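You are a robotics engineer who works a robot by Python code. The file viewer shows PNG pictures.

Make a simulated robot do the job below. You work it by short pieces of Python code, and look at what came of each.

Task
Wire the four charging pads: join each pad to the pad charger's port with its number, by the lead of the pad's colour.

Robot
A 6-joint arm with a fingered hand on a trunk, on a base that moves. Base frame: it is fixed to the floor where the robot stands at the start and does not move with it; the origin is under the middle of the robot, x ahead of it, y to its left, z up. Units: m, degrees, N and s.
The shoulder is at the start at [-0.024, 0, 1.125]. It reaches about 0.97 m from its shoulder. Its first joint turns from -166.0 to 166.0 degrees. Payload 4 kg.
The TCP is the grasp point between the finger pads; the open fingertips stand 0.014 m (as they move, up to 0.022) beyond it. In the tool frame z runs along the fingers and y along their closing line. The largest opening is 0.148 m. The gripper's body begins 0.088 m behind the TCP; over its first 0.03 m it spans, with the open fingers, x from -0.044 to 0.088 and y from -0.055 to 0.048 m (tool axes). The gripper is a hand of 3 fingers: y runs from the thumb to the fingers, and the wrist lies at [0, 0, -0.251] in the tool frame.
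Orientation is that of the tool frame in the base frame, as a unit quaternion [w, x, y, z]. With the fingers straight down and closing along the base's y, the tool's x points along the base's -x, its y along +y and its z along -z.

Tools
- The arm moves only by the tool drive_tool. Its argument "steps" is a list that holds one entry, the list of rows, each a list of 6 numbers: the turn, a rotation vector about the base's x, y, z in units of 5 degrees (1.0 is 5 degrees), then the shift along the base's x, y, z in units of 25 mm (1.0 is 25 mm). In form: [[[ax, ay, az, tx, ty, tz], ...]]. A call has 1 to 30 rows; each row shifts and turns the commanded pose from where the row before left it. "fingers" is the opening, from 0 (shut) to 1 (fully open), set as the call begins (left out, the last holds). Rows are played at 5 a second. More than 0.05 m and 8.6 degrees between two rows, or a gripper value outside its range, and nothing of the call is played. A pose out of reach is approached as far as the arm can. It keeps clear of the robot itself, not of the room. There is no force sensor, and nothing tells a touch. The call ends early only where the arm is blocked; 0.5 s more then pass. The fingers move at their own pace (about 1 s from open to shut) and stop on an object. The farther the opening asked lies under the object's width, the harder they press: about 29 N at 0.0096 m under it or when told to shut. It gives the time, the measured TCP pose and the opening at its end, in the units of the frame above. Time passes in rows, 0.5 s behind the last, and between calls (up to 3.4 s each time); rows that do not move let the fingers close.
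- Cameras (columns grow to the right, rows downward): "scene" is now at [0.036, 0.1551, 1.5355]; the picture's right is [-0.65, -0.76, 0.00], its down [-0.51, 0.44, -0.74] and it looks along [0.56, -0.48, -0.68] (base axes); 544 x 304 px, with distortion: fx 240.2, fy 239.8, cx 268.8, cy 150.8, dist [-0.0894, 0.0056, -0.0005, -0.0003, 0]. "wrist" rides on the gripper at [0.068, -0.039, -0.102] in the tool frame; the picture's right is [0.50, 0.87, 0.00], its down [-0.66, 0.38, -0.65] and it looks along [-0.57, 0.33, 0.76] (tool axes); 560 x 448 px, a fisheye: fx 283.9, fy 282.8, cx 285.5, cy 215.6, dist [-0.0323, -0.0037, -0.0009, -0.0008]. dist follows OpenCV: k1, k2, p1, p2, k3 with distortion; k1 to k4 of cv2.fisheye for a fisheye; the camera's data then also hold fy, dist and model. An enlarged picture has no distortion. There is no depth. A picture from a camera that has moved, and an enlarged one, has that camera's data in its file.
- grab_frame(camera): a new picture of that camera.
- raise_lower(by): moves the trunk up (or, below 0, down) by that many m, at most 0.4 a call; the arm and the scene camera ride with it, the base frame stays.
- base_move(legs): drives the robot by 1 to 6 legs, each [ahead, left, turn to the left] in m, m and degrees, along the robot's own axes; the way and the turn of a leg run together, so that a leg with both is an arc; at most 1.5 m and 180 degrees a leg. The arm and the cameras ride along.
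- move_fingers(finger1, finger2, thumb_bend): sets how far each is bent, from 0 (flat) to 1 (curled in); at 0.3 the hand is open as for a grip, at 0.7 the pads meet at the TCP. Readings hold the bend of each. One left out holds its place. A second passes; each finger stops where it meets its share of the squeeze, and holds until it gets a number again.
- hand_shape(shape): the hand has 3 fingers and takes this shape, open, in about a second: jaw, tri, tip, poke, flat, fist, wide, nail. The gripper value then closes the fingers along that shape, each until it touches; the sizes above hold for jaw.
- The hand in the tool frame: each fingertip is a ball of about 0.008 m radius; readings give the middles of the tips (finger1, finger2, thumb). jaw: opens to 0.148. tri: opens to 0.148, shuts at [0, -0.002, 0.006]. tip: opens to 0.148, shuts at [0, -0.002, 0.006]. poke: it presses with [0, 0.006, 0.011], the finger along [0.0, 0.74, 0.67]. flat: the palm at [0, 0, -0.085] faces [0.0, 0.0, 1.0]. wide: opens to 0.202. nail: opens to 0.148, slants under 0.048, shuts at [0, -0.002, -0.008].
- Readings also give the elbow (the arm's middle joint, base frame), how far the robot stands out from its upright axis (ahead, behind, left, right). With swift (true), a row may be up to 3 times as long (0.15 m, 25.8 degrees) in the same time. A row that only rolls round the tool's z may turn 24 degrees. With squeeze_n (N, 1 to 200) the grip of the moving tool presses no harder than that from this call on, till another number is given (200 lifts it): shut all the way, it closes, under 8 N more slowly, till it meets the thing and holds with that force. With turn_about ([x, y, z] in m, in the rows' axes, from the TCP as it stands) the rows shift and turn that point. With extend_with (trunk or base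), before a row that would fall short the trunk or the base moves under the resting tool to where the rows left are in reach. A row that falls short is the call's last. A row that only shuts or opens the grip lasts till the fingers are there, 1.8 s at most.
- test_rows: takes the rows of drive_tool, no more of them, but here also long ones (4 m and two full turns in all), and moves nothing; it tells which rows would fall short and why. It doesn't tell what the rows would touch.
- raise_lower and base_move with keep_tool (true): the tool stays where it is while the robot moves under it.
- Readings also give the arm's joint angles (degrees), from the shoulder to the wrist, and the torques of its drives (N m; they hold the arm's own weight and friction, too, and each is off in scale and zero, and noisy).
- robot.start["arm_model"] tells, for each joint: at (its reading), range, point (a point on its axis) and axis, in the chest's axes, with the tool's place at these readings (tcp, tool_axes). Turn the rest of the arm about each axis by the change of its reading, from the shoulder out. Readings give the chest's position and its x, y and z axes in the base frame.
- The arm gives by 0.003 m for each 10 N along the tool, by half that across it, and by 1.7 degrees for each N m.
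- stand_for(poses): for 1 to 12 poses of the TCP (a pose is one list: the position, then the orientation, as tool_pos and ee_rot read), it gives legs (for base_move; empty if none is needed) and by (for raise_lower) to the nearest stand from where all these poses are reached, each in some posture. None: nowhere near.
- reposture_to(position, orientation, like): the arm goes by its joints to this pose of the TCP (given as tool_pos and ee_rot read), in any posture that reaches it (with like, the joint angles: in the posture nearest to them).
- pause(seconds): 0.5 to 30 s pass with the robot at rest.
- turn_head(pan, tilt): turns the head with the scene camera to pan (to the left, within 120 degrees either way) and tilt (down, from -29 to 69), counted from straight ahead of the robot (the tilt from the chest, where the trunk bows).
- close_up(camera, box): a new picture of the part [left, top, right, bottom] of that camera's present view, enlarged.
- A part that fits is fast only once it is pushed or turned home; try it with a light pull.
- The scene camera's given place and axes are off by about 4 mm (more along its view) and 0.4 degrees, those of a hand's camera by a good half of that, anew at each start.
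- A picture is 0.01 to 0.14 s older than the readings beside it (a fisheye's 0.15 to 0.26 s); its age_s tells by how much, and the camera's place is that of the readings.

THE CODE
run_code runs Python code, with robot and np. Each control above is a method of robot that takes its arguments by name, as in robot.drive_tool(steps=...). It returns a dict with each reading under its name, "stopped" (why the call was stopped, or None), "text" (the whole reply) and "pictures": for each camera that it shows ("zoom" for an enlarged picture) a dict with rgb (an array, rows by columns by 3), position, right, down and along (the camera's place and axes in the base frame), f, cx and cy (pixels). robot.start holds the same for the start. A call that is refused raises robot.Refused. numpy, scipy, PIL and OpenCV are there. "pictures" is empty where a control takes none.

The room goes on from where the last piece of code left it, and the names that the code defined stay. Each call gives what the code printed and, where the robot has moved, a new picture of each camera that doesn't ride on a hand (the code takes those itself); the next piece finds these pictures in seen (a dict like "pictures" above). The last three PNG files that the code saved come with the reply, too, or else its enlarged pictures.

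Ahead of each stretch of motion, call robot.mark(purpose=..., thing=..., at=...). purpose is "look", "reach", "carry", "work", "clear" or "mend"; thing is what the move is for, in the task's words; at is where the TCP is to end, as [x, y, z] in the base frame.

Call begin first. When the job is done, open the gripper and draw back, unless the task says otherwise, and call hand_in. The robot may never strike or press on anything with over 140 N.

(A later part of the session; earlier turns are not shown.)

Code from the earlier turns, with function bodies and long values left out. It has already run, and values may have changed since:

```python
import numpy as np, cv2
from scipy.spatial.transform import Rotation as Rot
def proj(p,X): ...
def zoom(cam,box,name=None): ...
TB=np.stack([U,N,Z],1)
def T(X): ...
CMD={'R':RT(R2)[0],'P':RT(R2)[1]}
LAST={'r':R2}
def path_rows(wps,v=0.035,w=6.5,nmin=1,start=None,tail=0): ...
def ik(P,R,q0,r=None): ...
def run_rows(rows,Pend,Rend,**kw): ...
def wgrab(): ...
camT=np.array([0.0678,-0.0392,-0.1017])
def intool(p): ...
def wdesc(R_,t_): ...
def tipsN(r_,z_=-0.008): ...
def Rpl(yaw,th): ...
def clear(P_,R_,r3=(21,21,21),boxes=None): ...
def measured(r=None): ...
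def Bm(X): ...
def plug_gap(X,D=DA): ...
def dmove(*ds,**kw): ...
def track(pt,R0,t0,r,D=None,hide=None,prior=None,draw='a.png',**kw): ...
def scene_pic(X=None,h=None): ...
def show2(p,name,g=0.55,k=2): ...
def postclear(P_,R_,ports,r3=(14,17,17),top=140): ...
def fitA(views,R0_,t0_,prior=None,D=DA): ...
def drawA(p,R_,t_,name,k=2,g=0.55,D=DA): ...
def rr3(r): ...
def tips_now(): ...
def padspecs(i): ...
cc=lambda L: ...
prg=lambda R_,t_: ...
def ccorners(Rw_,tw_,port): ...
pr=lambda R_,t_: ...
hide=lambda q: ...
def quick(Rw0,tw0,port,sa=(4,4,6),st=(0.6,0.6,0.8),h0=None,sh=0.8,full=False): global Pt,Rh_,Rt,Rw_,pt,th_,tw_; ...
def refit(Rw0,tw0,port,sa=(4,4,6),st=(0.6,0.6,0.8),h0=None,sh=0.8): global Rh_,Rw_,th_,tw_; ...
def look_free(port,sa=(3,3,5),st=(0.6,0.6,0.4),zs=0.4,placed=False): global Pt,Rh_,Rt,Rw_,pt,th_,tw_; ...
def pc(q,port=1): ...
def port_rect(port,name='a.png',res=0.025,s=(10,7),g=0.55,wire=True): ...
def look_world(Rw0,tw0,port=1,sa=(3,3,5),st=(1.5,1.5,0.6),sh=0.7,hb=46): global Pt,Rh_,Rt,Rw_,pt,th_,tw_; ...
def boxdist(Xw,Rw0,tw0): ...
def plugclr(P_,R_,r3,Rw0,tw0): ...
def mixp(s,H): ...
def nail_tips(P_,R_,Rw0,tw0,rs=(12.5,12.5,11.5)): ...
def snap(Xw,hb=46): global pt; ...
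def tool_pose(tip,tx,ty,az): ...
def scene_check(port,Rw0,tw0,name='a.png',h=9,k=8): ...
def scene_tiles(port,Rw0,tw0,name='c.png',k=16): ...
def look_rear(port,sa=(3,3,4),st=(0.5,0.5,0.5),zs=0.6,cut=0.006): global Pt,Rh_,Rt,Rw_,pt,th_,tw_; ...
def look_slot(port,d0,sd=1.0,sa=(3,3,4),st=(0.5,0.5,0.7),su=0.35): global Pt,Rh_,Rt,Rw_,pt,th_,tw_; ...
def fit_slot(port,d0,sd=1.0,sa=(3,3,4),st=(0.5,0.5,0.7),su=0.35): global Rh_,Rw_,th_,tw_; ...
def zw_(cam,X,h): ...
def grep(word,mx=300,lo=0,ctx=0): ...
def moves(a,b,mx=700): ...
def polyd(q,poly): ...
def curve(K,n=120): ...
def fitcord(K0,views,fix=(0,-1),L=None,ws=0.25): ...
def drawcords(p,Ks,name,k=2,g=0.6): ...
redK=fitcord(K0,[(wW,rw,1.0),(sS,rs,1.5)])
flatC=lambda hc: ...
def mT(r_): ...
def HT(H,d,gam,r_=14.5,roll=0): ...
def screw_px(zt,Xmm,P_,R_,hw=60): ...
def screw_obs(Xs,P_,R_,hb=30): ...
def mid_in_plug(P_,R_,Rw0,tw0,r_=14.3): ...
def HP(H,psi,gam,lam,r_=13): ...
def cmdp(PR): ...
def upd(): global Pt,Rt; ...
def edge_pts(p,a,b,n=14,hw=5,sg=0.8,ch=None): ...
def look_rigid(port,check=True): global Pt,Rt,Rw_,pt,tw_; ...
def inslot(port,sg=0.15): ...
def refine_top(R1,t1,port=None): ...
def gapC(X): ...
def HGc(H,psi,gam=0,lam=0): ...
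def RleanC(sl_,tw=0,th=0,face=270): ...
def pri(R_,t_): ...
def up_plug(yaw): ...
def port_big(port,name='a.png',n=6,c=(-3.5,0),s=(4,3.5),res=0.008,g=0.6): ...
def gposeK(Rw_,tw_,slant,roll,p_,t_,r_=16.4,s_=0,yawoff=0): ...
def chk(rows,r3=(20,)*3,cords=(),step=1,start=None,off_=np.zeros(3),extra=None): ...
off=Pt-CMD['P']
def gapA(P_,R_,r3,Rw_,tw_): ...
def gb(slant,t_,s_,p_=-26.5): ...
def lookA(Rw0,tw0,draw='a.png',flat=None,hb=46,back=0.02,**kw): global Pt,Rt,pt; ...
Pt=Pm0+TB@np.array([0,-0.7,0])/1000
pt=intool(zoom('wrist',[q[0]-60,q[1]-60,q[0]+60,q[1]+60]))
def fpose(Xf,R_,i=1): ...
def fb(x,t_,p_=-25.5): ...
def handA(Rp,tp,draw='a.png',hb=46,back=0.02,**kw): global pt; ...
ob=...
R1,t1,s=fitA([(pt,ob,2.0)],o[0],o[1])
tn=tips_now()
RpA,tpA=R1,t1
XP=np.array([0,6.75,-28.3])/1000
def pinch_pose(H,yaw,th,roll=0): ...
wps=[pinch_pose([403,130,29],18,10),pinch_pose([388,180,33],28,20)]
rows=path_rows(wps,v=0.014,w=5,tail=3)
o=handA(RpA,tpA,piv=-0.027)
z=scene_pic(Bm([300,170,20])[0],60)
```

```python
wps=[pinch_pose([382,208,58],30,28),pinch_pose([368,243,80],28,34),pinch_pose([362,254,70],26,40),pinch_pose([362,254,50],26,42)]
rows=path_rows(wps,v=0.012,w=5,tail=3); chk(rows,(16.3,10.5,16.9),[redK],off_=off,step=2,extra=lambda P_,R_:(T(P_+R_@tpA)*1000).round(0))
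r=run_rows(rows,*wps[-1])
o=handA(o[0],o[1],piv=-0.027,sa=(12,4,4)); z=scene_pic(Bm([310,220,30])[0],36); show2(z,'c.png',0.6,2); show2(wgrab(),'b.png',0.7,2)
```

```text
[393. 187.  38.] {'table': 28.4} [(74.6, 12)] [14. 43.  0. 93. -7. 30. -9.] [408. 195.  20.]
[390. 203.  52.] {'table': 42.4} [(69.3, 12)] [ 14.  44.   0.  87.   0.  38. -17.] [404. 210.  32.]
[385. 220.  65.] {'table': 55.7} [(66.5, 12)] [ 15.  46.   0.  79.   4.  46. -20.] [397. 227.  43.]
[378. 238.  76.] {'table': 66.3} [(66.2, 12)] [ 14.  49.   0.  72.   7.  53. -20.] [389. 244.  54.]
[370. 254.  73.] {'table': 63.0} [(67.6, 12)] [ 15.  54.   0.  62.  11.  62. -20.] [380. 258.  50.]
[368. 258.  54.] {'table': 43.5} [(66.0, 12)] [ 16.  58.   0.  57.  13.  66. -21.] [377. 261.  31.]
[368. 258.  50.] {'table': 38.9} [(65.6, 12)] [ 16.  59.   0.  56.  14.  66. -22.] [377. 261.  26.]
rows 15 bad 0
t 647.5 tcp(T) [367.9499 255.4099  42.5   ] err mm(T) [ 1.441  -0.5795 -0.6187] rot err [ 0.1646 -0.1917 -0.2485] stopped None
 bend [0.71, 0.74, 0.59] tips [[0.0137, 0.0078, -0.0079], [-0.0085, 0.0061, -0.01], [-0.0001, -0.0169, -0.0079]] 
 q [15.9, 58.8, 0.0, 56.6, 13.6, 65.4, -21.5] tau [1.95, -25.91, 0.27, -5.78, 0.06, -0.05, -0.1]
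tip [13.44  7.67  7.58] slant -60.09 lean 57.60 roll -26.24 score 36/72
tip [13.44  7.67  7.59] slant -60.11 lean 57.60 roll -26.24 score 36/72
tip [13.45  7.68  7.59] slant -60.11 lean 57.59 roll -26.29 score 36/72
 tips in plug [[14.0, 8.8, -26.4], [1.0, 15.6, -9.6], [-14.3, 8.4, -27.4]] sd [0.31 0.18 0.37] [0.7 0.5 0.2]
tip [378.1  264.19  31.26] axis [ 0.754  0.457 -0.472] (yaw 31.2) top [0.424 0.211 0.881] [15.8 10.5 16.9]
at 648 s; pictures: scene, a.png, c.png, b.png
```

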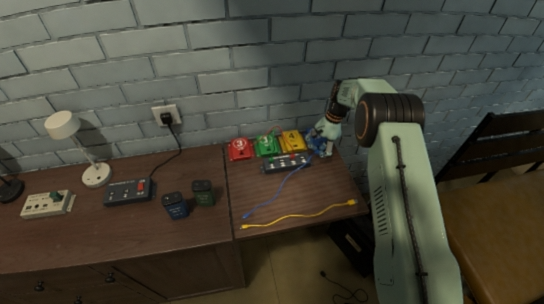

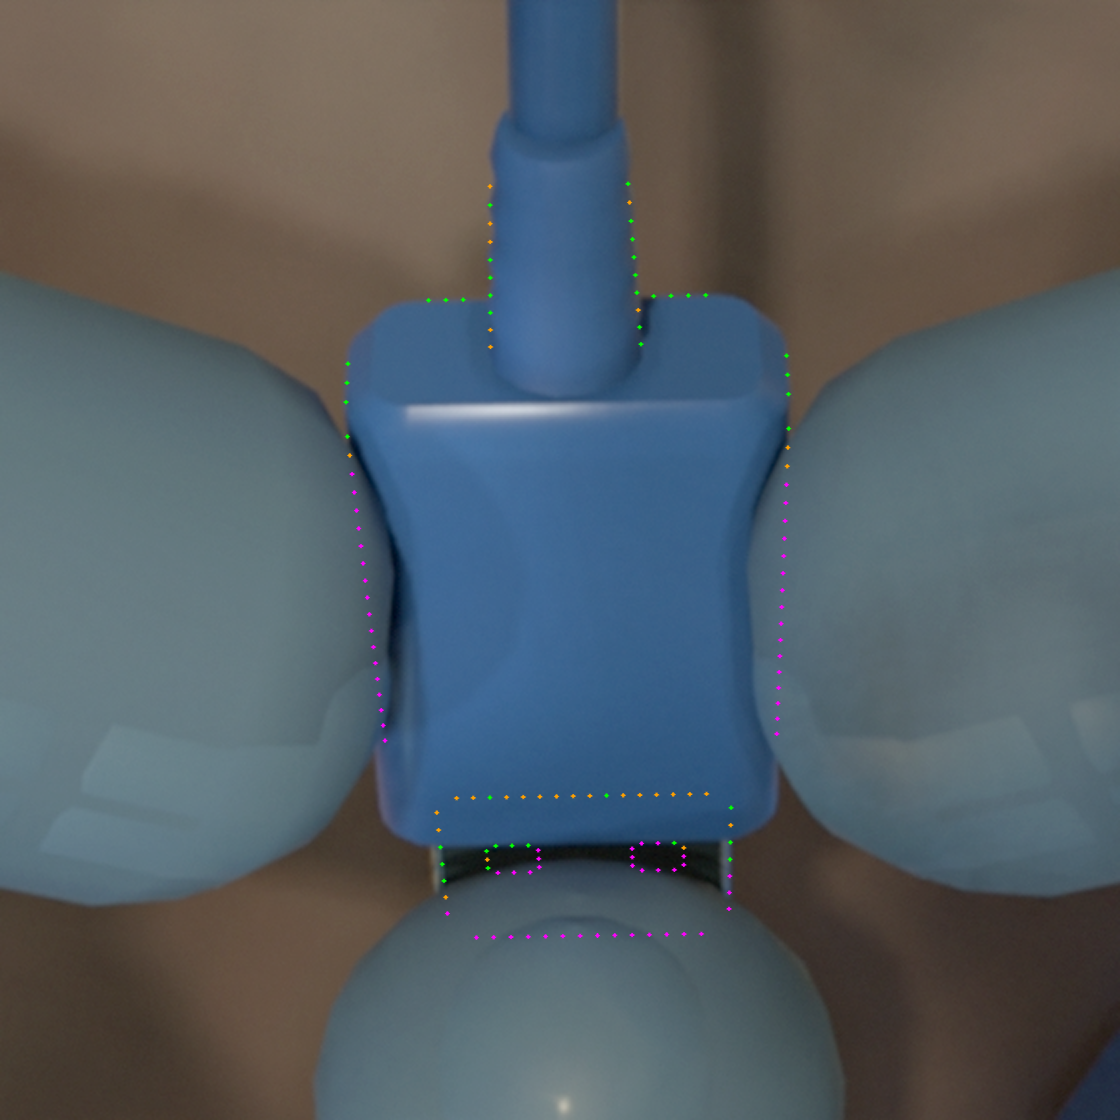

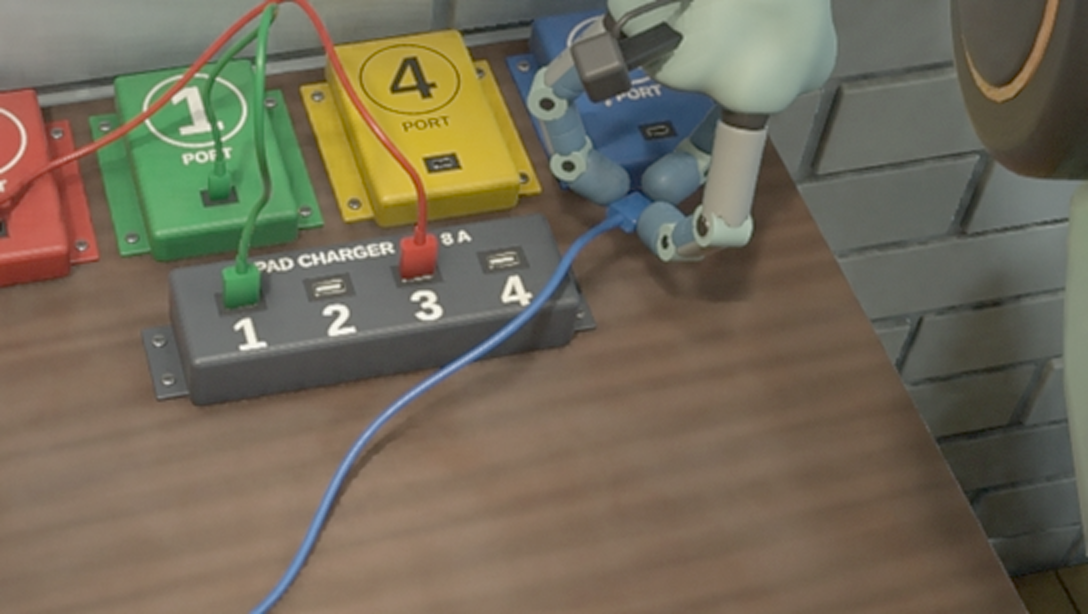

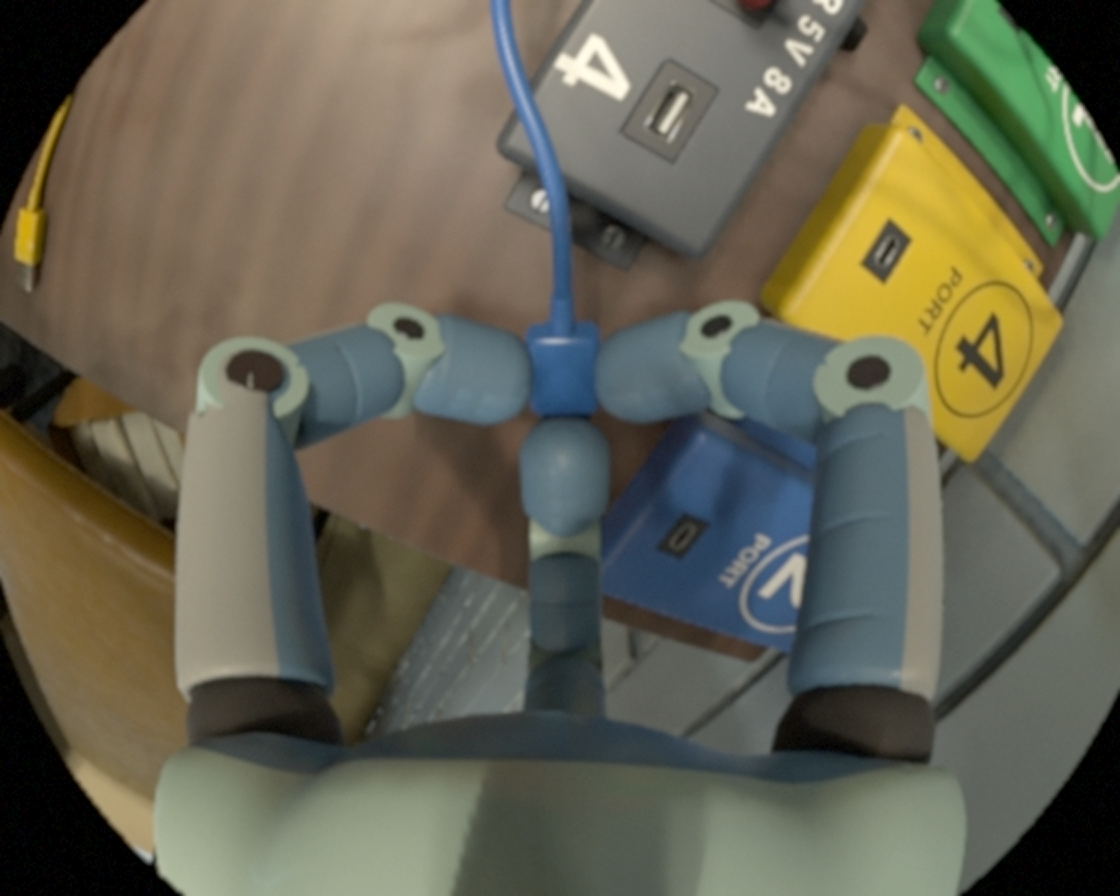

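```python
ob={'body':[(347,370),(360,330),(395,303),(450,299),(690,295),(740,300),(775,330),(788,370),(346,420),(790,420),(378,790),(390,832),(420,845),(570,843),(730,839),(765,825),(777,790)],'rear':[(420,403),(500,402),(640,401),(720,400)],'shell':[(431,865),(733,865)],'rel':[(493,170),(491,320),(628,170),(641,320)]}
R1,t1,s=fitA([(pt,ob,2.0)],o[0],o[1]); Rt=measured()[1]; print(wdesc(Rt@R1,CMD['P']+off+Rt@t1),s.sd.round(2),round(s.cost,1))
tn=tips_now(); print(((tn-t1)@R1*1000).round(1).tolist()); RpA,tpA=R1,t1
qn=np.array(LAST['r']['joint angles'])
def stand(yaw,th,D,nc):
    Rw_=Rpl(yaw,th); return Rw_,Bm([326.5+D*np.cos(np.radians(yaw)),nc+D*np.sin(np.radians(yaw)),2.22*np.cos(np.radians(th))])[0]
for yaw,th,D,nc in ((15,43,50,243),(20,43,50,245),(20,43,55,245),(25,43,52,248)):
  for sl_ in (12,22,32):
    Rw_,tw_=stand(yaw,th,D,nc); P_,R_=gposeK(Rw_,tw_,sl_,0,-27,-6,20)
    print(yaw,th,D,nc,sl_,clear(P_,R_,(21,)*3),clear(P_,R_,(14.5,)*3),postclear(P_,R_,[3],(21,)*3,100),ik(P_,R_,qn)[0].round(0))
```

```text
tip [380.12 264.93  36.19] axis [ 0.823  0.48  -0.304] (yaw 30.3) top [0.278 0.126 0.952] [0.33 0.21 0.4  0.92 0.74 0.25] 2.1
[[14.3, 8.5, -23.7], [0.7, 12.2, -5.3], [-14.3, 8.3, -24.5]]
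15 43 50 243 12 {'charger': (1.5, 62), 'pad4': (5.0, 12), 'flangeR': (4.2, 0), 'table': 5.7} {'charger': (-0.5, 5), 'pad4': (9.7, 12), 'flangeR': (5.7, 43), 'table': 7.6} {3: (-2, -4)} [ -1.  53.   0.  82. -56.  42.  60.]
15 43 50 243 22 {'charger': (1.8, 5), 'pad4': (8.7, 8), 'flangeR': (4.3, 0), 'table': 6.8} {'charger': (0.1, 5), 'pad4': (13.1, 12), 'flangeR': (6.3, 1), 'table': 8.2} {3: (6, -4)} [  2.  52.   0.  80. -39.  39.  43.]
15 43 50 243 32 {'charger': (2.3, 5), 'pad4': (8.9, 5), 'flangeR': (4.4, 0), 'table': 6.9} {'charger': (1.0, 5), 'pad4': (14.2, 8), 'flangeR': (6.5, 1), 'table': 7.8} {3: (19, -3)} [  6.  53.   0.  77. -21.  40.  25.]
20 43 50 245 12 {'charger': (1.5, 62), 'pad4': (5.2, 12), 'flangeR': (5.2, 0), 'table': 5.7} {'charger': (-0.2, 5), 'pad4': (9.6, 12), 'flangeR': (5.9, 43), 'table': 7.6} {3: (2, -1)} [ -1.  53.   0.  84. -59.  39.  59.]
20 43 50 245 22 {'charger': (3.0, 5), 'pad4': (6.6, 5), 'flangeR': (5.3, 0), 'table': 6.8} {'charger': (0.4, 5), 'pad4': (11.3, 5), 'flangeR': (6.3, 0), 'table': 8.2} {3: (9, 0)} [  3.  52.   0.  81. -40.  36.  40.]
20 43 50 245 32 {'charger': (3.4, 5), 'pad4': (6.4, 5), 'flangeR': (5.3, 0), 'table': 6.9} {'charger': (1.2, 5), 'pad4': (11.3, 5), 'flangeR': (6.0, 0), 'table': 7.8} {3: (21, 0)} [  6.  53.   0.  77. -21.  38.  20.]
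20 43 55 245 12 {'charger': (1.5, 62), 'pad4': (4.0, 12), 'flangeR': (7.3, 0), 'table': 5.7} {'charger': (1.5, 62), 'pad4': (8.4, 12), 'flangeR': (8.3, 1), 'table': 7.6} {3: (0, -1)} [ -0.  53.   0.  83. -59.  39.  58.]
20 43 55 245 22 {'charger': (5.8, 5), 'pad4': (5.4, 5), 'flangeR': (7.3, 0), 'table': 6.8} {'charger': (4.4, 5), 'pad4': (10.4, 8), 'flangeR': (8.6, 1), 'table': 8.2} {3: (7, -1)} [  3.  52.   0.  80. -40.  36.  39.]
20 43 55 245 32 {'charger': (6.4, 5), 'pad4': (5.4, 5), 'flangeR': (7.4, 0), 'table': 6.9} {'charger': (5.4, 5), 'pad4': (11.2, 5), 'flangeR': (8.9, 0), 'table': 7.8} {3: (20, -1)} [  6.  53.   0.  76. -20.  38.  19.]
25 43 52 248 12 {'charger': (1.5, 62), 'pad4': (3.1, 5), 'flangeR': (6.4, 43), 'table': 5.7} {'charger': (1.5, 62), 'pad4': (7.3, 5), 'flangeR': (7.9, 43), 'table': 7.6} {3: (4, 2)} [ -0.  52.   0.  85. -62.  36.  57.]
25 43 52 248 22 {'charger': (6.5, 5), 'pad4': (2.9, 5), 'flangeR': (8.5, 0), 'table': 6.8} {'charger': (3.6, 5), 'pad4': (7.1, 5), 'flangeR': (8.2, 0), 'table': 8.2} {3: (11, 2)} [  3.  52.   0.  81. -41.  34.  35.]
25 43 52 248 32 {'charger': (6.9, 5), 'pad4': (2.7, 5), 'flangeR': (8.5, 0), 'table': 6.9} {'charger': (4.4, 5), 'pad4': (7.0, 5), 'flangeR': (7.9, 0), 'table': 7.8} {3: (22, 3)} [  6.  53.   0.  76. -20.  37.  14.]
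at 648 s; pictures: scene
```

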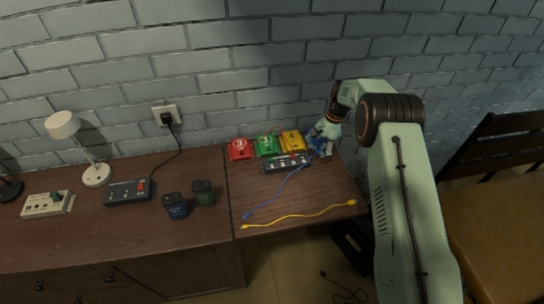

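```python
XP=np.array([0,8.4,-24.1])/1000
def plug_pose(Rw_,tipT): R_=Rw_@RpA.T; return Bm(tipT)[0]-R_@tpA-off,R_
wps=[plug_pose(Rpl(27,22),[377,272,22]),plug_pose(Rpl(25,29),[374.5,267,2.8])]
rows=path_rows(wps,v=0.007,w=5,tail=2); chk(rows,(16.3,10.5,16.9),[redK],off_=off,step=2)
print(clear(wps[-1][0]+off,wps[-1][1],(21.5,)*3))
r=run_rows(rows,*wps[-1])
o=handA(RpA,tpA,piv=-0.024,sa=(12,4,4)); z=scene_pic(Bm([340,245,20])[0],22); show2(z,'c.png',0.6,2)
```

```text
[368. 259.  48.] {'table': 36.8} [(66.4, 12)] [ 16.  60.   0.  55.  14.  67. -21.] 
[366. 265.  38.] {'table': 26.6} [(69.5, 62)] [ 16.  64.   0.  47.  15.  72. -19.] 
[365. 264.  27.] {'charger': (14.2, 5), 'pad2': (12.3, 24), 'table': 12.8} [(68.8, 62)] [ 17.  69.   0.  40.  18.  78. -18.] 
[365. 263.  21.] {'charger': (12.5, 5), 'pad4': (13.6, 5), 'pad2': (7.9, 31), 'table': 6.4} [(69.3, 62)] [ 18.  71.   0.  37.  19.  81. -18.] 
[365. 263.  19.] {'charger': (12.0, 5), 'pad4': (12.6, 5), 'pad2': (6.2, 31), 'flangeR': (13.9, 0), 'table': 3.5} [(69.6, 62)] [ 18.  72.   0.  36.  20.  82. -18.] 
rows 9 bad 0
{'charger': (12.7, 5), 'pad4': (9.5, 5), 'pad2': (0.2, 31), 'flangeR': (14.9, 0), 'table': -0.9}
t 649.4 tcp(T) [363.133  258.8519  12.3   ] err mm(T) [ 1.5805 -1.1239 -0.3497] rot err [-0.194  -0.1546 -0.0823] stopped None
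 bend [0.71, 0.74, 0.59] tips [[0.0137, 0.0078, -0.0079], [-0.0085, 0.0061, -0.01], [0.0008, -0.016, -0.0085]] 
 q [17.9, 72.3, 0.0, 35.8, 19.7, 81.7, -17.7] tau [1.93, -26.2, 0.31, -6.3, 0.25, 0.21, -0.06]
tip [13.64  7.55  5.3 ] slant -65.02 lean 58.96 roll -23.45 score 48/61
tip [13.65  7.55  5.3 ] slant -65.04 lean 58.97 roll -23.42 score 48/61
tip [13.63  7.54  5.29] slant -64.95 lean 58.95 roll -23.50 score 48/61
 tips in plug [[13.7, 8.2, -25.5], [0.5, 13.8, -8.4], [-13.4, 7.7, -27.0]] sd [0.32 0.19 0.3 ] [0.6 0.6 0.1]
tip [372.59 266.49   0.46] axis [ 0.726  0.348 -0.592] (yaw 25.6) top [0.528 0.269 0.806] [15.8 10.5 16. ]
at 649 s; pictures: scene, a.png, c.png
```

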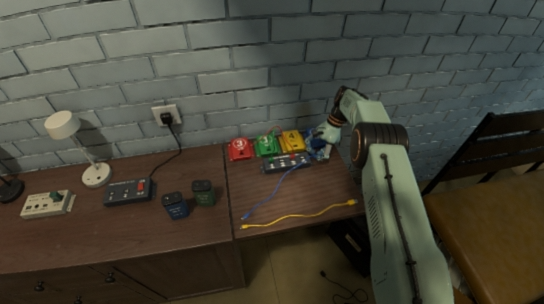

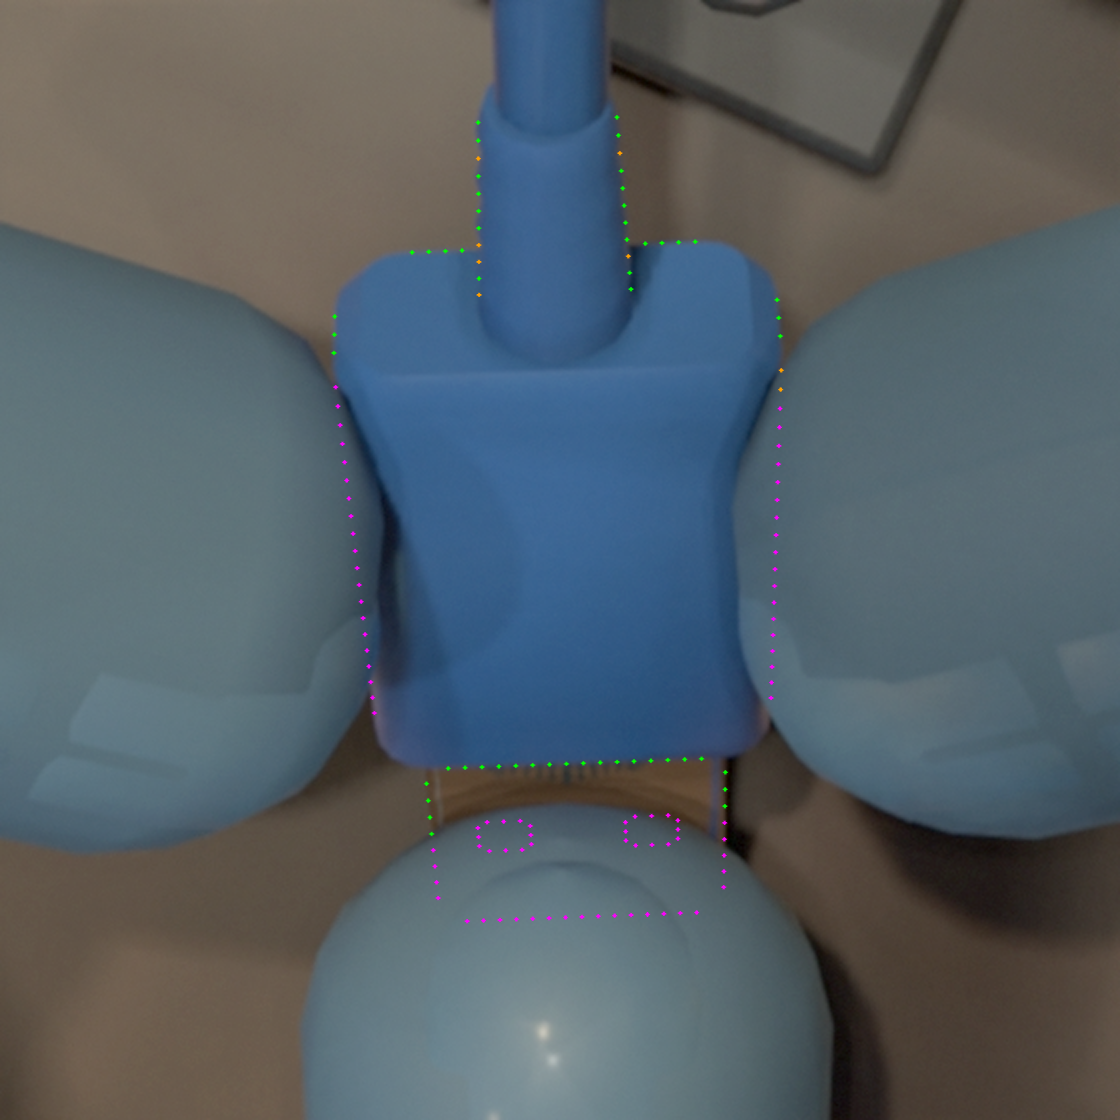

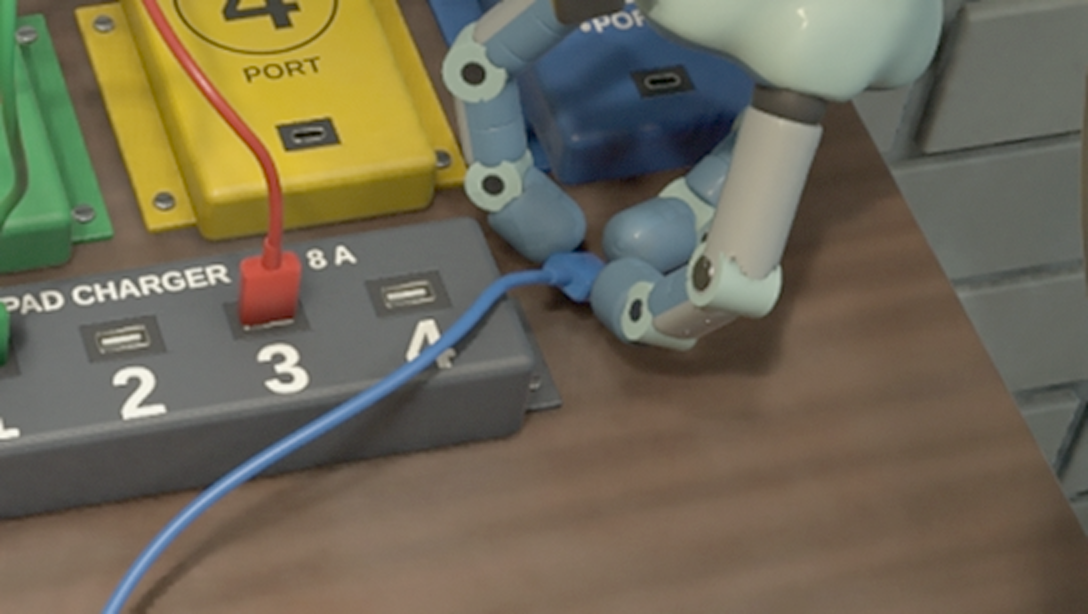

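```python
RpA,tpA=o[0],o[1]; Rw0=CMD['R']@RpA; tw0=CMD['P']+off+CMD['R']@tpA
g1=gposeK(Rw0,tw0,72,0,-26.5,9,17); g2=gposeK(Rw0,tw0,55,0,-27,8,22.5)
wps=[(g1[0]-off,g1[1]),(g2[0]-off,g2[1])]; rows=[[0.]*6]+path_rows(wps,v=0.005,w=6.5,tail=3)
chk(rows,(22.5,)*3,[redK],off_=off,extra=lambda P_,R_:(plug_gap(((P_+tipsN(0.0225)@R_.T)-tw0)@Rw0*1000)-9.3).round(1))
robot.mark(purpose='reach',thing="blue lead's wide plug: take it lengthwise",at=[float(x) for x in gposeK(Rw0,tw0,22,0,-27,-6,20)[0]])
r=run_rows(rows,*wps[-1],fingers=0.195,squeeze_n=200)
o=lookA(Rw0,tw0,sa=(8,6,8),st=(2,2,2),n=8000); z=scene_pic(Bm([340,245,20])[0],22); show2(z,'c.png',0.6,2)
```

```text
[365. 263.  20.] {'charger': (12.4, 5), 'pad4': (8.9, 5), 'pad2': (0.8, 31), 'table': 0.7} [(66.5, 62)] [ 17.  71.   0.  38.  18.  80. -18.] [3.9 4.8 3.3]
[365. 263.  21.] {'charger': (11.3, 5), 'pad4': (8.6, 5), 'pad2': (4.9, 31), 'table': 4.9} [(59.5, 62)] [ 16.  68.   0.  44.  15.  74. -18.] [3.9 7.5 3.7]
[366. 264.  21.] {'charger': (10.5, 5), 'pad4': (8.1, 5), 'pad2': (6.8, 24), 'table': 7.8} [(51.3, 62)] [ 15.  64.   0.  50.  12.  68. -17.] [ 3.8 10.2  3.8]
[367. 264.  22.] {'charger': (10.0, 5), 'pad4': (7.3, 5), 'pad2': (7.3, 24), 'table': 10.4} [(43.1, 62)] [ 14.  61.   0.  56.   8.  61. -14.] [ 3.8 12.8  3.8]
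[367. 264.  22.] {'charger': (9.7, 5), 'pad4': (6.7, 5), 'pad2': (8.5, 24), 'table': 12.5} [(36.3, 62)] [ 12.  58.   0.  61.   5.  56. -11.] [ 3.8 14.9  3.8]
[367. 264.  23.] {'charger': (9.6, 5), 'pad4': (6.3, 5), 'pad2': (9.2, 24), 'table': 13.5} [(33.3, 62)] [ 12.  58.   0.  63.   3.  53. -10.] [ 3.8 15.8  3.8]
rows 10 bad 0
t 652.2 tcp(T) [367.7069 263.3874  16.6   ] err mm(T) [0.5988 0.6919 0.8985] rot err [-0.0388 -0.0608 -0.1324] stopped None
 bend [0.67, 0.68, 0.55] tips [[0.0188, 0.0106, -0.0075], [-0.0189, 0.0102, -0.0077], [0.0007, -0.0231, -0.0089]] 
 q [11.8, 57.5, 0.0, 63.2, 2.5, 53.2, -9.5] tau [1.86, -24.86, 0.8, -6.08, -0.04, -0.09, -0.03]
tip [ 6.68 -2.11 18.21] slant -18.74 lean 39.33 roll -59.54 score 37/83
tip [ 6.12  1.44 19.41] slant -24.62 lean 36.80 roll -56.62 score 31/70
tip [ 5.62  1.62 18.93] slant -25.17 lean 36.35 roll -56.51 score 30/69
 tips in plug [[15.9, 7.0, -28.0], [-7.0, 29.4, -8.3], [-21.9, 4.4, -33.8]] sd [0.39 0.29 0.67] [0.3 0.3 0.4]
tip [368.9  270.35  -3.73] axis [ 0.55   0.37  -0.749] (yaw 34.0) top [0.635 0.397 0.663]
at 652 s; pictures: scene, a.png, c.png
```

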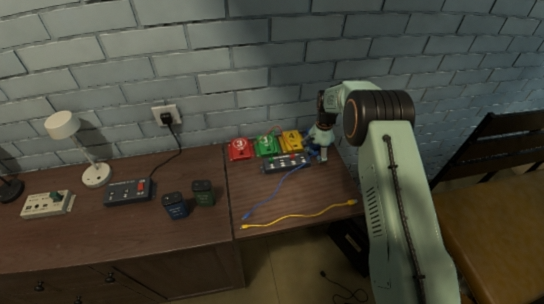

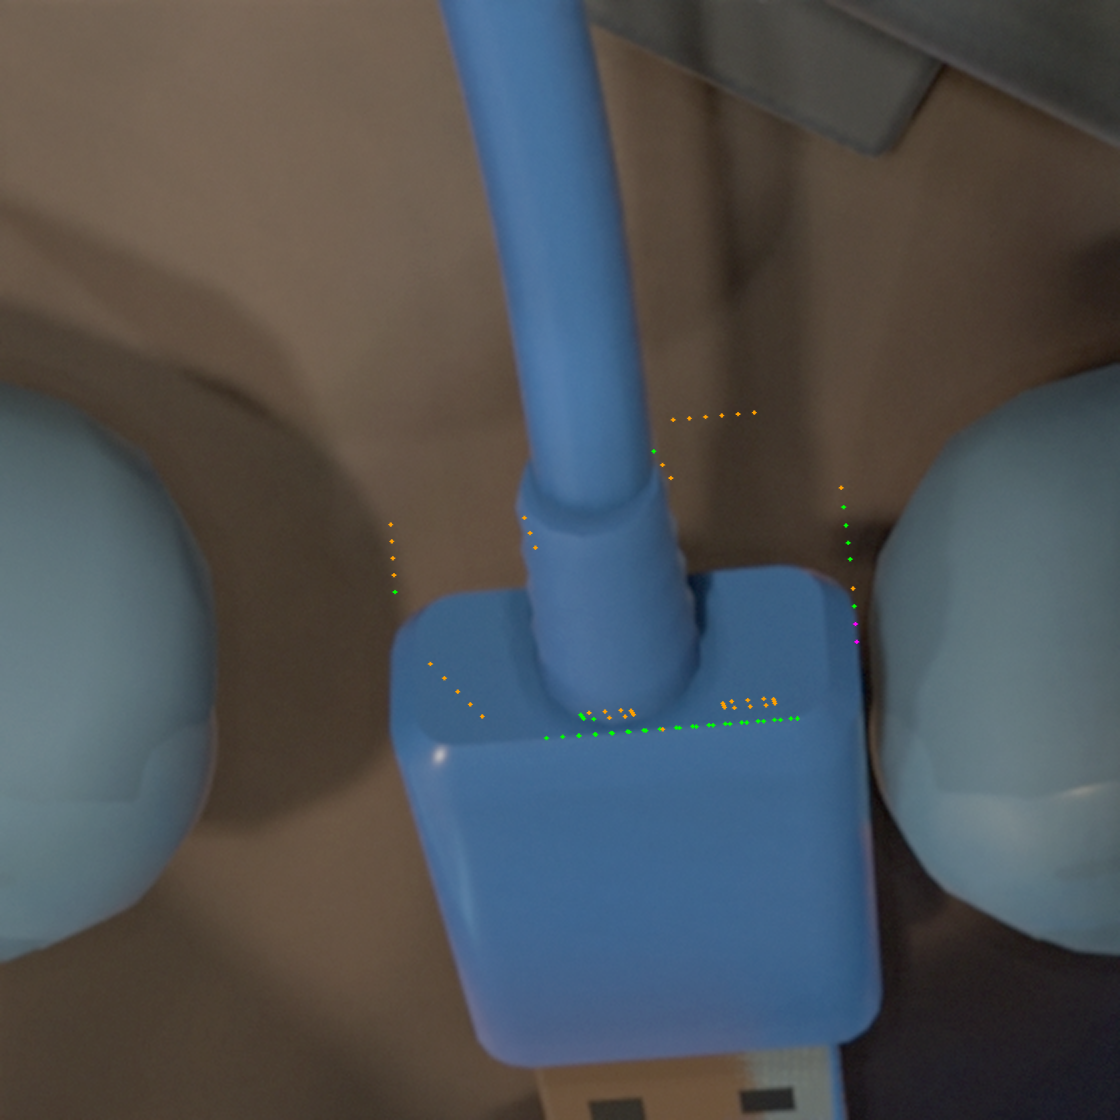

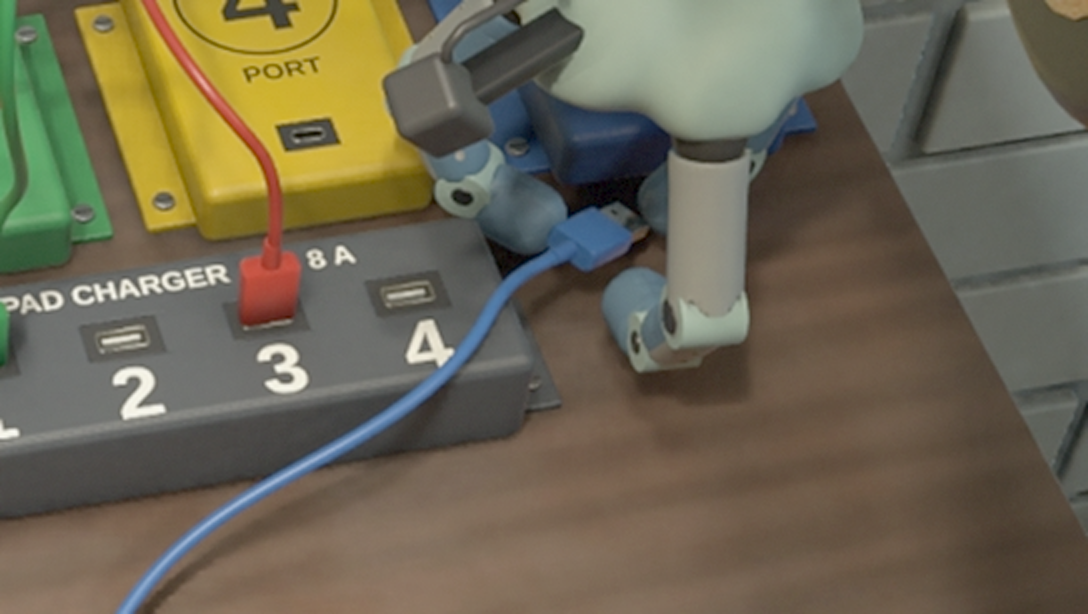

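```python
ob={'body':[(391,660),(400,630),(445,595),(500,590),(720,567),(790,565),(835,583),(856,620),(391,720),(420,840),(470,1020),(490,1052),(530,1066),(680,1056),(820,1044),(865,1030),(880,990),(873,850)],'rear':[(460,744),(540,739),(700,727),(800,718)],'shell':[(540,1085),(545,1115),(842,1060),(845,1110)],'rel':[(518,510),(530,600),(662,490),(690,590)]}
Rw1=Rpl(30,25); R0=Rt.T@Rw1; t0=Rt.T@(Bm([380,275,8])[0]-Pt)
R1,t1,s=fitA([(pt,ob,2.0)],R0,t0); print(wdesc(Rt@R1,Pt+Rt@t1),s.sd.round(2),round(s.cost,1))
o=lookA(Rt@R1,Pt+Rt@t1,sa=(2,2,2),st=(0.6,0.6,0.6)); tn=tips_now(); print(((tn-o[1])@o[0]*1000).round(1).tolist())
drawA(z,Rt@o[0],Pt+Rt@o[1],'c.png'); show2(wgrab(),'b.png',0.7,2); print(((measured()[0]-Pt)@TB*1000).round(1))
```

```text
tip [377.6  275.52  14.15] axis [ 0.78   0.501 -0.374] (yaw 32.7) top [0.32  0.194 0.927] [0.34 0.24 0.4  0.61 0.47 0.28] 2.5
tip [15.24  2.07 -0.62] slant -47.24 lean 60.02 roll -35.97 score 75/118
tip [15.24  2.07 -0.62] slant -47.24 lean 60.02 roll -35.97 score 74/118
tip [15.24  2.07 -0.61] slant -47.24 lean 60.02 roll -35.96 score 74/118
 tips in plug [[15.7, -2.2, -24.4], [-6.9, 9.2, 3.6], [-22.1, -1.1, -30.4]] sd [0.15 0.11 0.19] [0.4 0.3 0.2]
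tip [377.42 275.5   14.86] axis [ 0.784  0.505 -0.362] (yaw 32.8) top [0.324 0.165 0.932]
[[16.1, -1.4, -23.0], [-6.4, 10.2, 5.4], [-22.4, -1.2, -28.2]]
[ 0.5 -0.6  2. ]
at 652 s; pictures: scene, a.png, c.png, b.png
```

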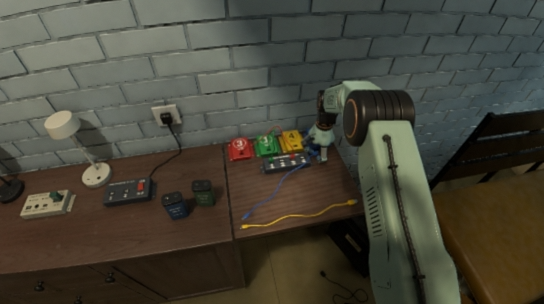

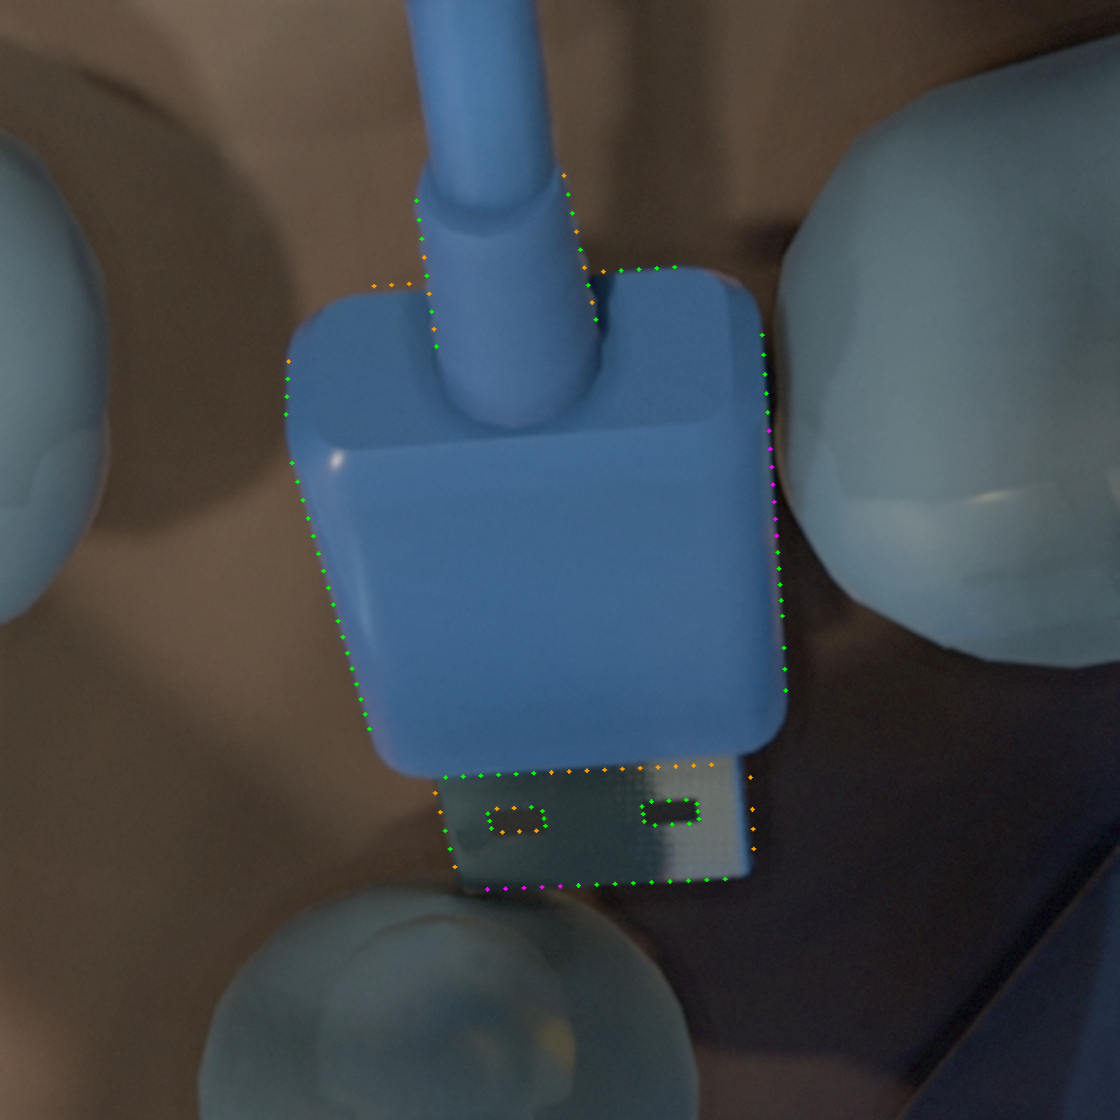

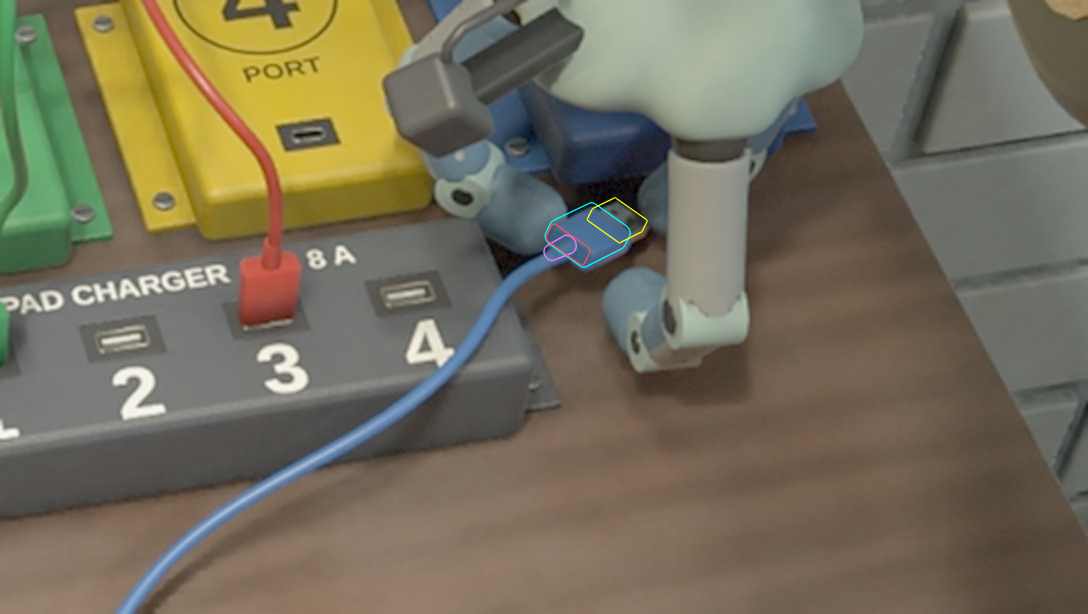

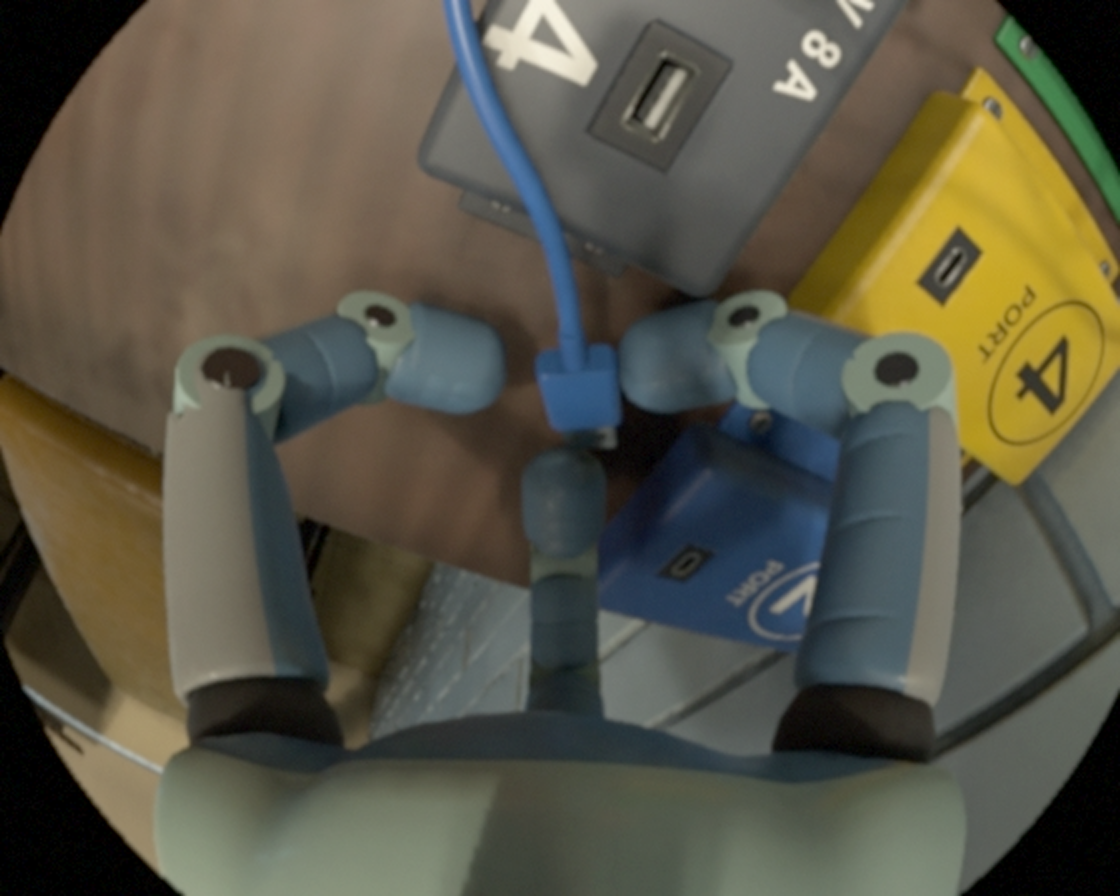

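```python
Rw1,tw1=Rt@o[0],Pt+Rt@o[1]; qn=np.array(LAST['r']['joint angles'])
for sl_ in (12,20,28,36):
  for yo in (0,8):
    P_,R_=gposeK(Rw1,tw1,sl_,0,-27.5,-8,22.5,1.5,yo)
    print(sl_,yo,clear(P_,R_,(22.5,)*3),clear(P_,R_,(15,)*3),postclear(P_,R_,[3],(22.5,)*3,100),ik(P_,R_,qn)[0].round(0),(T(P_+R_@camT)*1000).round(0))
```

```text
12 0 {'charger': (-10.7, 58), 'pad4': (3.5, 5), 'flangeR': (8.8, 43), 'table': -7.5} {'charger': (-10.7, 58), 'pad4': (8.0, 5), 'flangeR': (9.2, 43), 'table': -7.5} {3: (-6, -8)} [  -5.   55.    0.   94. -102.   49.   94.] [255. 201.  13.]
12 8 {'charger': (-11.7, 14), 'pad4': (7.7, 5), 'flangeR': (11.4, 0), 'table': -8.8} {'charger': (-10.7, 12), 'pad4': (11.6, 5), 'flangeR': (10.2, 5), 'table': -8.8} {3: (-6, 0)} [  -3.   54.    0.  100. -117.   47.  105.] [263. 189.  12.]
20 0 {'charger': (-6.2, 60), 'pad4': (3.7, 5), 'flangeR': (9.4, 43), 'table': 3.1} {'charger': (-6.2, 60), 'pad4': (8.0, 5), 'flangeR': (10.2, 43), 'table': 6.2} {3: (2, -2)} [ -3.  53.   0.  93. -95.  41.  86.] [256. 200.  29.]
20 8 {'charger': (-6.5, 12), 'pad4': (8.0, 5), 'flangeR': (11.4, 0), 'table': 1.2} {'charger': (-9.5, 12), 'pad4': (11.7, 5), 'flangeR': (11.3, 5), 'table': 4.6} {3: (2, 3)} [  -1.   51.    0.   99. -112.   37.   98.] [265. 188.  28.]
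28 0 {'charger': (0.2, 62), 'pad4': (3.8, 5), 'flangeR': (10.5, 43), 'table': 5.1} {'charger': (0.2, 12), 'pad4': (8.0, 5), 'flangeR': (11.4, 43), 'table': 7.7} {3: (11, 7)} [ -1.  51.   0.  92. -83.  33.  74.] [258. 201.  45.]
28 8 {'charger': (-4.1, 12), 'pad4': (8.3, 5), 'flangeR': (11.4, 0), 'table': 3.1} {'charger': (-5.5, 12), 'pad4': (11.8, 5), 'flangeR': (11.5, 0), 'table': 6.1} {3: (9, 8)} [   1.   49.    0.   97. -102.   28.   86.] [267. 188.  44.]
36 0 {'charger': (5.6, 5), 'pad4': (3.8, 5), 'flangeR': (11.7, 0), 'table': 7.0} {'charger': (2.2, 5), 'pad4': (7.9, 5), 'flangeR': (11.4, 0), 'table': 9.2} {3: (15, 13)} [  2.  50.   0.  89. -66.  28.  55.] [262. 203.  60.]
36 8 {'charger': (0.1, 12), 'pad4': (8.5, 5), 'flangeR': (11.4, 0), 'table': 5.0} {'charger': (-1.9, 5), 'pad4': (11.8, 5), 'flangeR': (11.2, 0), 'table': 7.6} {3: (18, 16)} [  3.  48.   0.  94. -81.  20.  64.] [272. 190.  59.]
at 652 s; pictures: none, as the robot has not moved
```

```python
g1=gposeK(Rw1,tw1,56,0,-26.5,-2,22.5,1.5); g2=gposeK(Rw1,tw1,37,0,-27.5,-6.5,22.5,1.5,2)
wps=[(g1[0]-off,g1[1]),(g2[0]-off,g2[1])]; rows=path_rows(wps,v=0.004,w=5,tail=3)
chk(rows,(22.5,)*3,[redK],off_=off,step=2,extra=lambda P_,R_:(plug_gap(((P_+tipsN(0.0225)@R_.T)-tw1)@Rw1*1000)-9.0).round(1))
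r=run_rows(rows,*wps[-1])
o=lookA(Rw1,tw1,sa=(6,6,8),st=(2,2,2),n=8000); z=scene_pic(Bm([320,235,20])[0],26); show2(z,'c.png',0.6,2); show2(pt,'b.png',0.6,2)
```

```text
[367. 265.  23.] {'charger': (9.3, 5), 'pad4': (6.1, 5), 'pad2': (9.3, 24), 'table': 14.2} [(31.7, 62)] [12. 57.  0. 65.  1. 51. -9.] [0.4 0.5 4.9]
[365. 267.  24.] {'charger': (8.2, 5), 'pad4': (5.4, 5), 'pad2': (11.5, 24), 'table': 13.7} [(26.5, 62)] [ 9. 53.  0. 73. -6. 40. -5.] [2.8 3.7 2.6]
[364. 268.  25.] {'charger': (7.0, 5), 'pad4': (4.9, 5), 'table': 12.5} [(24.0, 62)] [  7.  50.   0.  81. -21.  31.   8.] [4.3 6.6 1.3]
[362. 267.  25.] {'charger': (5.5, 5), 'pad4': (4.8, 5), 'flangeR': (14.0, 0), 'table': 10.6} [(20.3, 60)] [  4.  49.   0.  87. -47.  26.  34.] [4.6 8.4 1.7]
[361. 267.  25.] {'charger': (4.8, 5), 'pad4': (4.9, 5), 'flangeR': (12.8, 0), 'table': 8.1} [(18.3, 18)] [  2.  49.   0.  90. -66.  26.  53.] [5.  8.2 2.1]
rows 12 bad 0
t 654.7 tcp(T) [366.622  269.3299  18.9   ] err mm(T) [ 2.3005  1.1267 -0.1089] rot err [ 0.0944 -0.0146 -0.2304] stopped None
 bend [0.67, 0.68, 0.55] tips [[0.0188, 0.0106, -0.0075], [-0.0189, 0.0102, -0.0077], [0.0007, -0.0231, -0.0089]] 
 q [2.5, 49.3, 0.0, 89.8, -65.8, 25.8, 53.2] tau [1.49, -22.79, 0.64, -5.05, -0.22, 0.01, -0.12]
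tip [ 3.8   2.43 11.4 ] slant -20.09 lean 23.35 roll -41.84 score 20/65
tip [ 5.35  2.59 13.37] slant -17.51 lean 23.87 roll -39.87 score 19/64
tip [ 5.58  3.48 14.56] slant -19.11 lean 23.31 roll -43.22 score 20/66
 tips in plug [[15.6, -7.5, -25.5], [4.4, 23.9, -7.9], [-21.7, 0.6, -24.4]] sd [0.6  0.38 1.02] [0.5 0.2 0.9]
tip [372.5  275.12  10.65] axis [ 0.762  0.445 -0.47 ] (yaw 30.3) top [0.513 0.026 0.858]
at 655 s; pictures: scene, a.png, c.png, b.png
```

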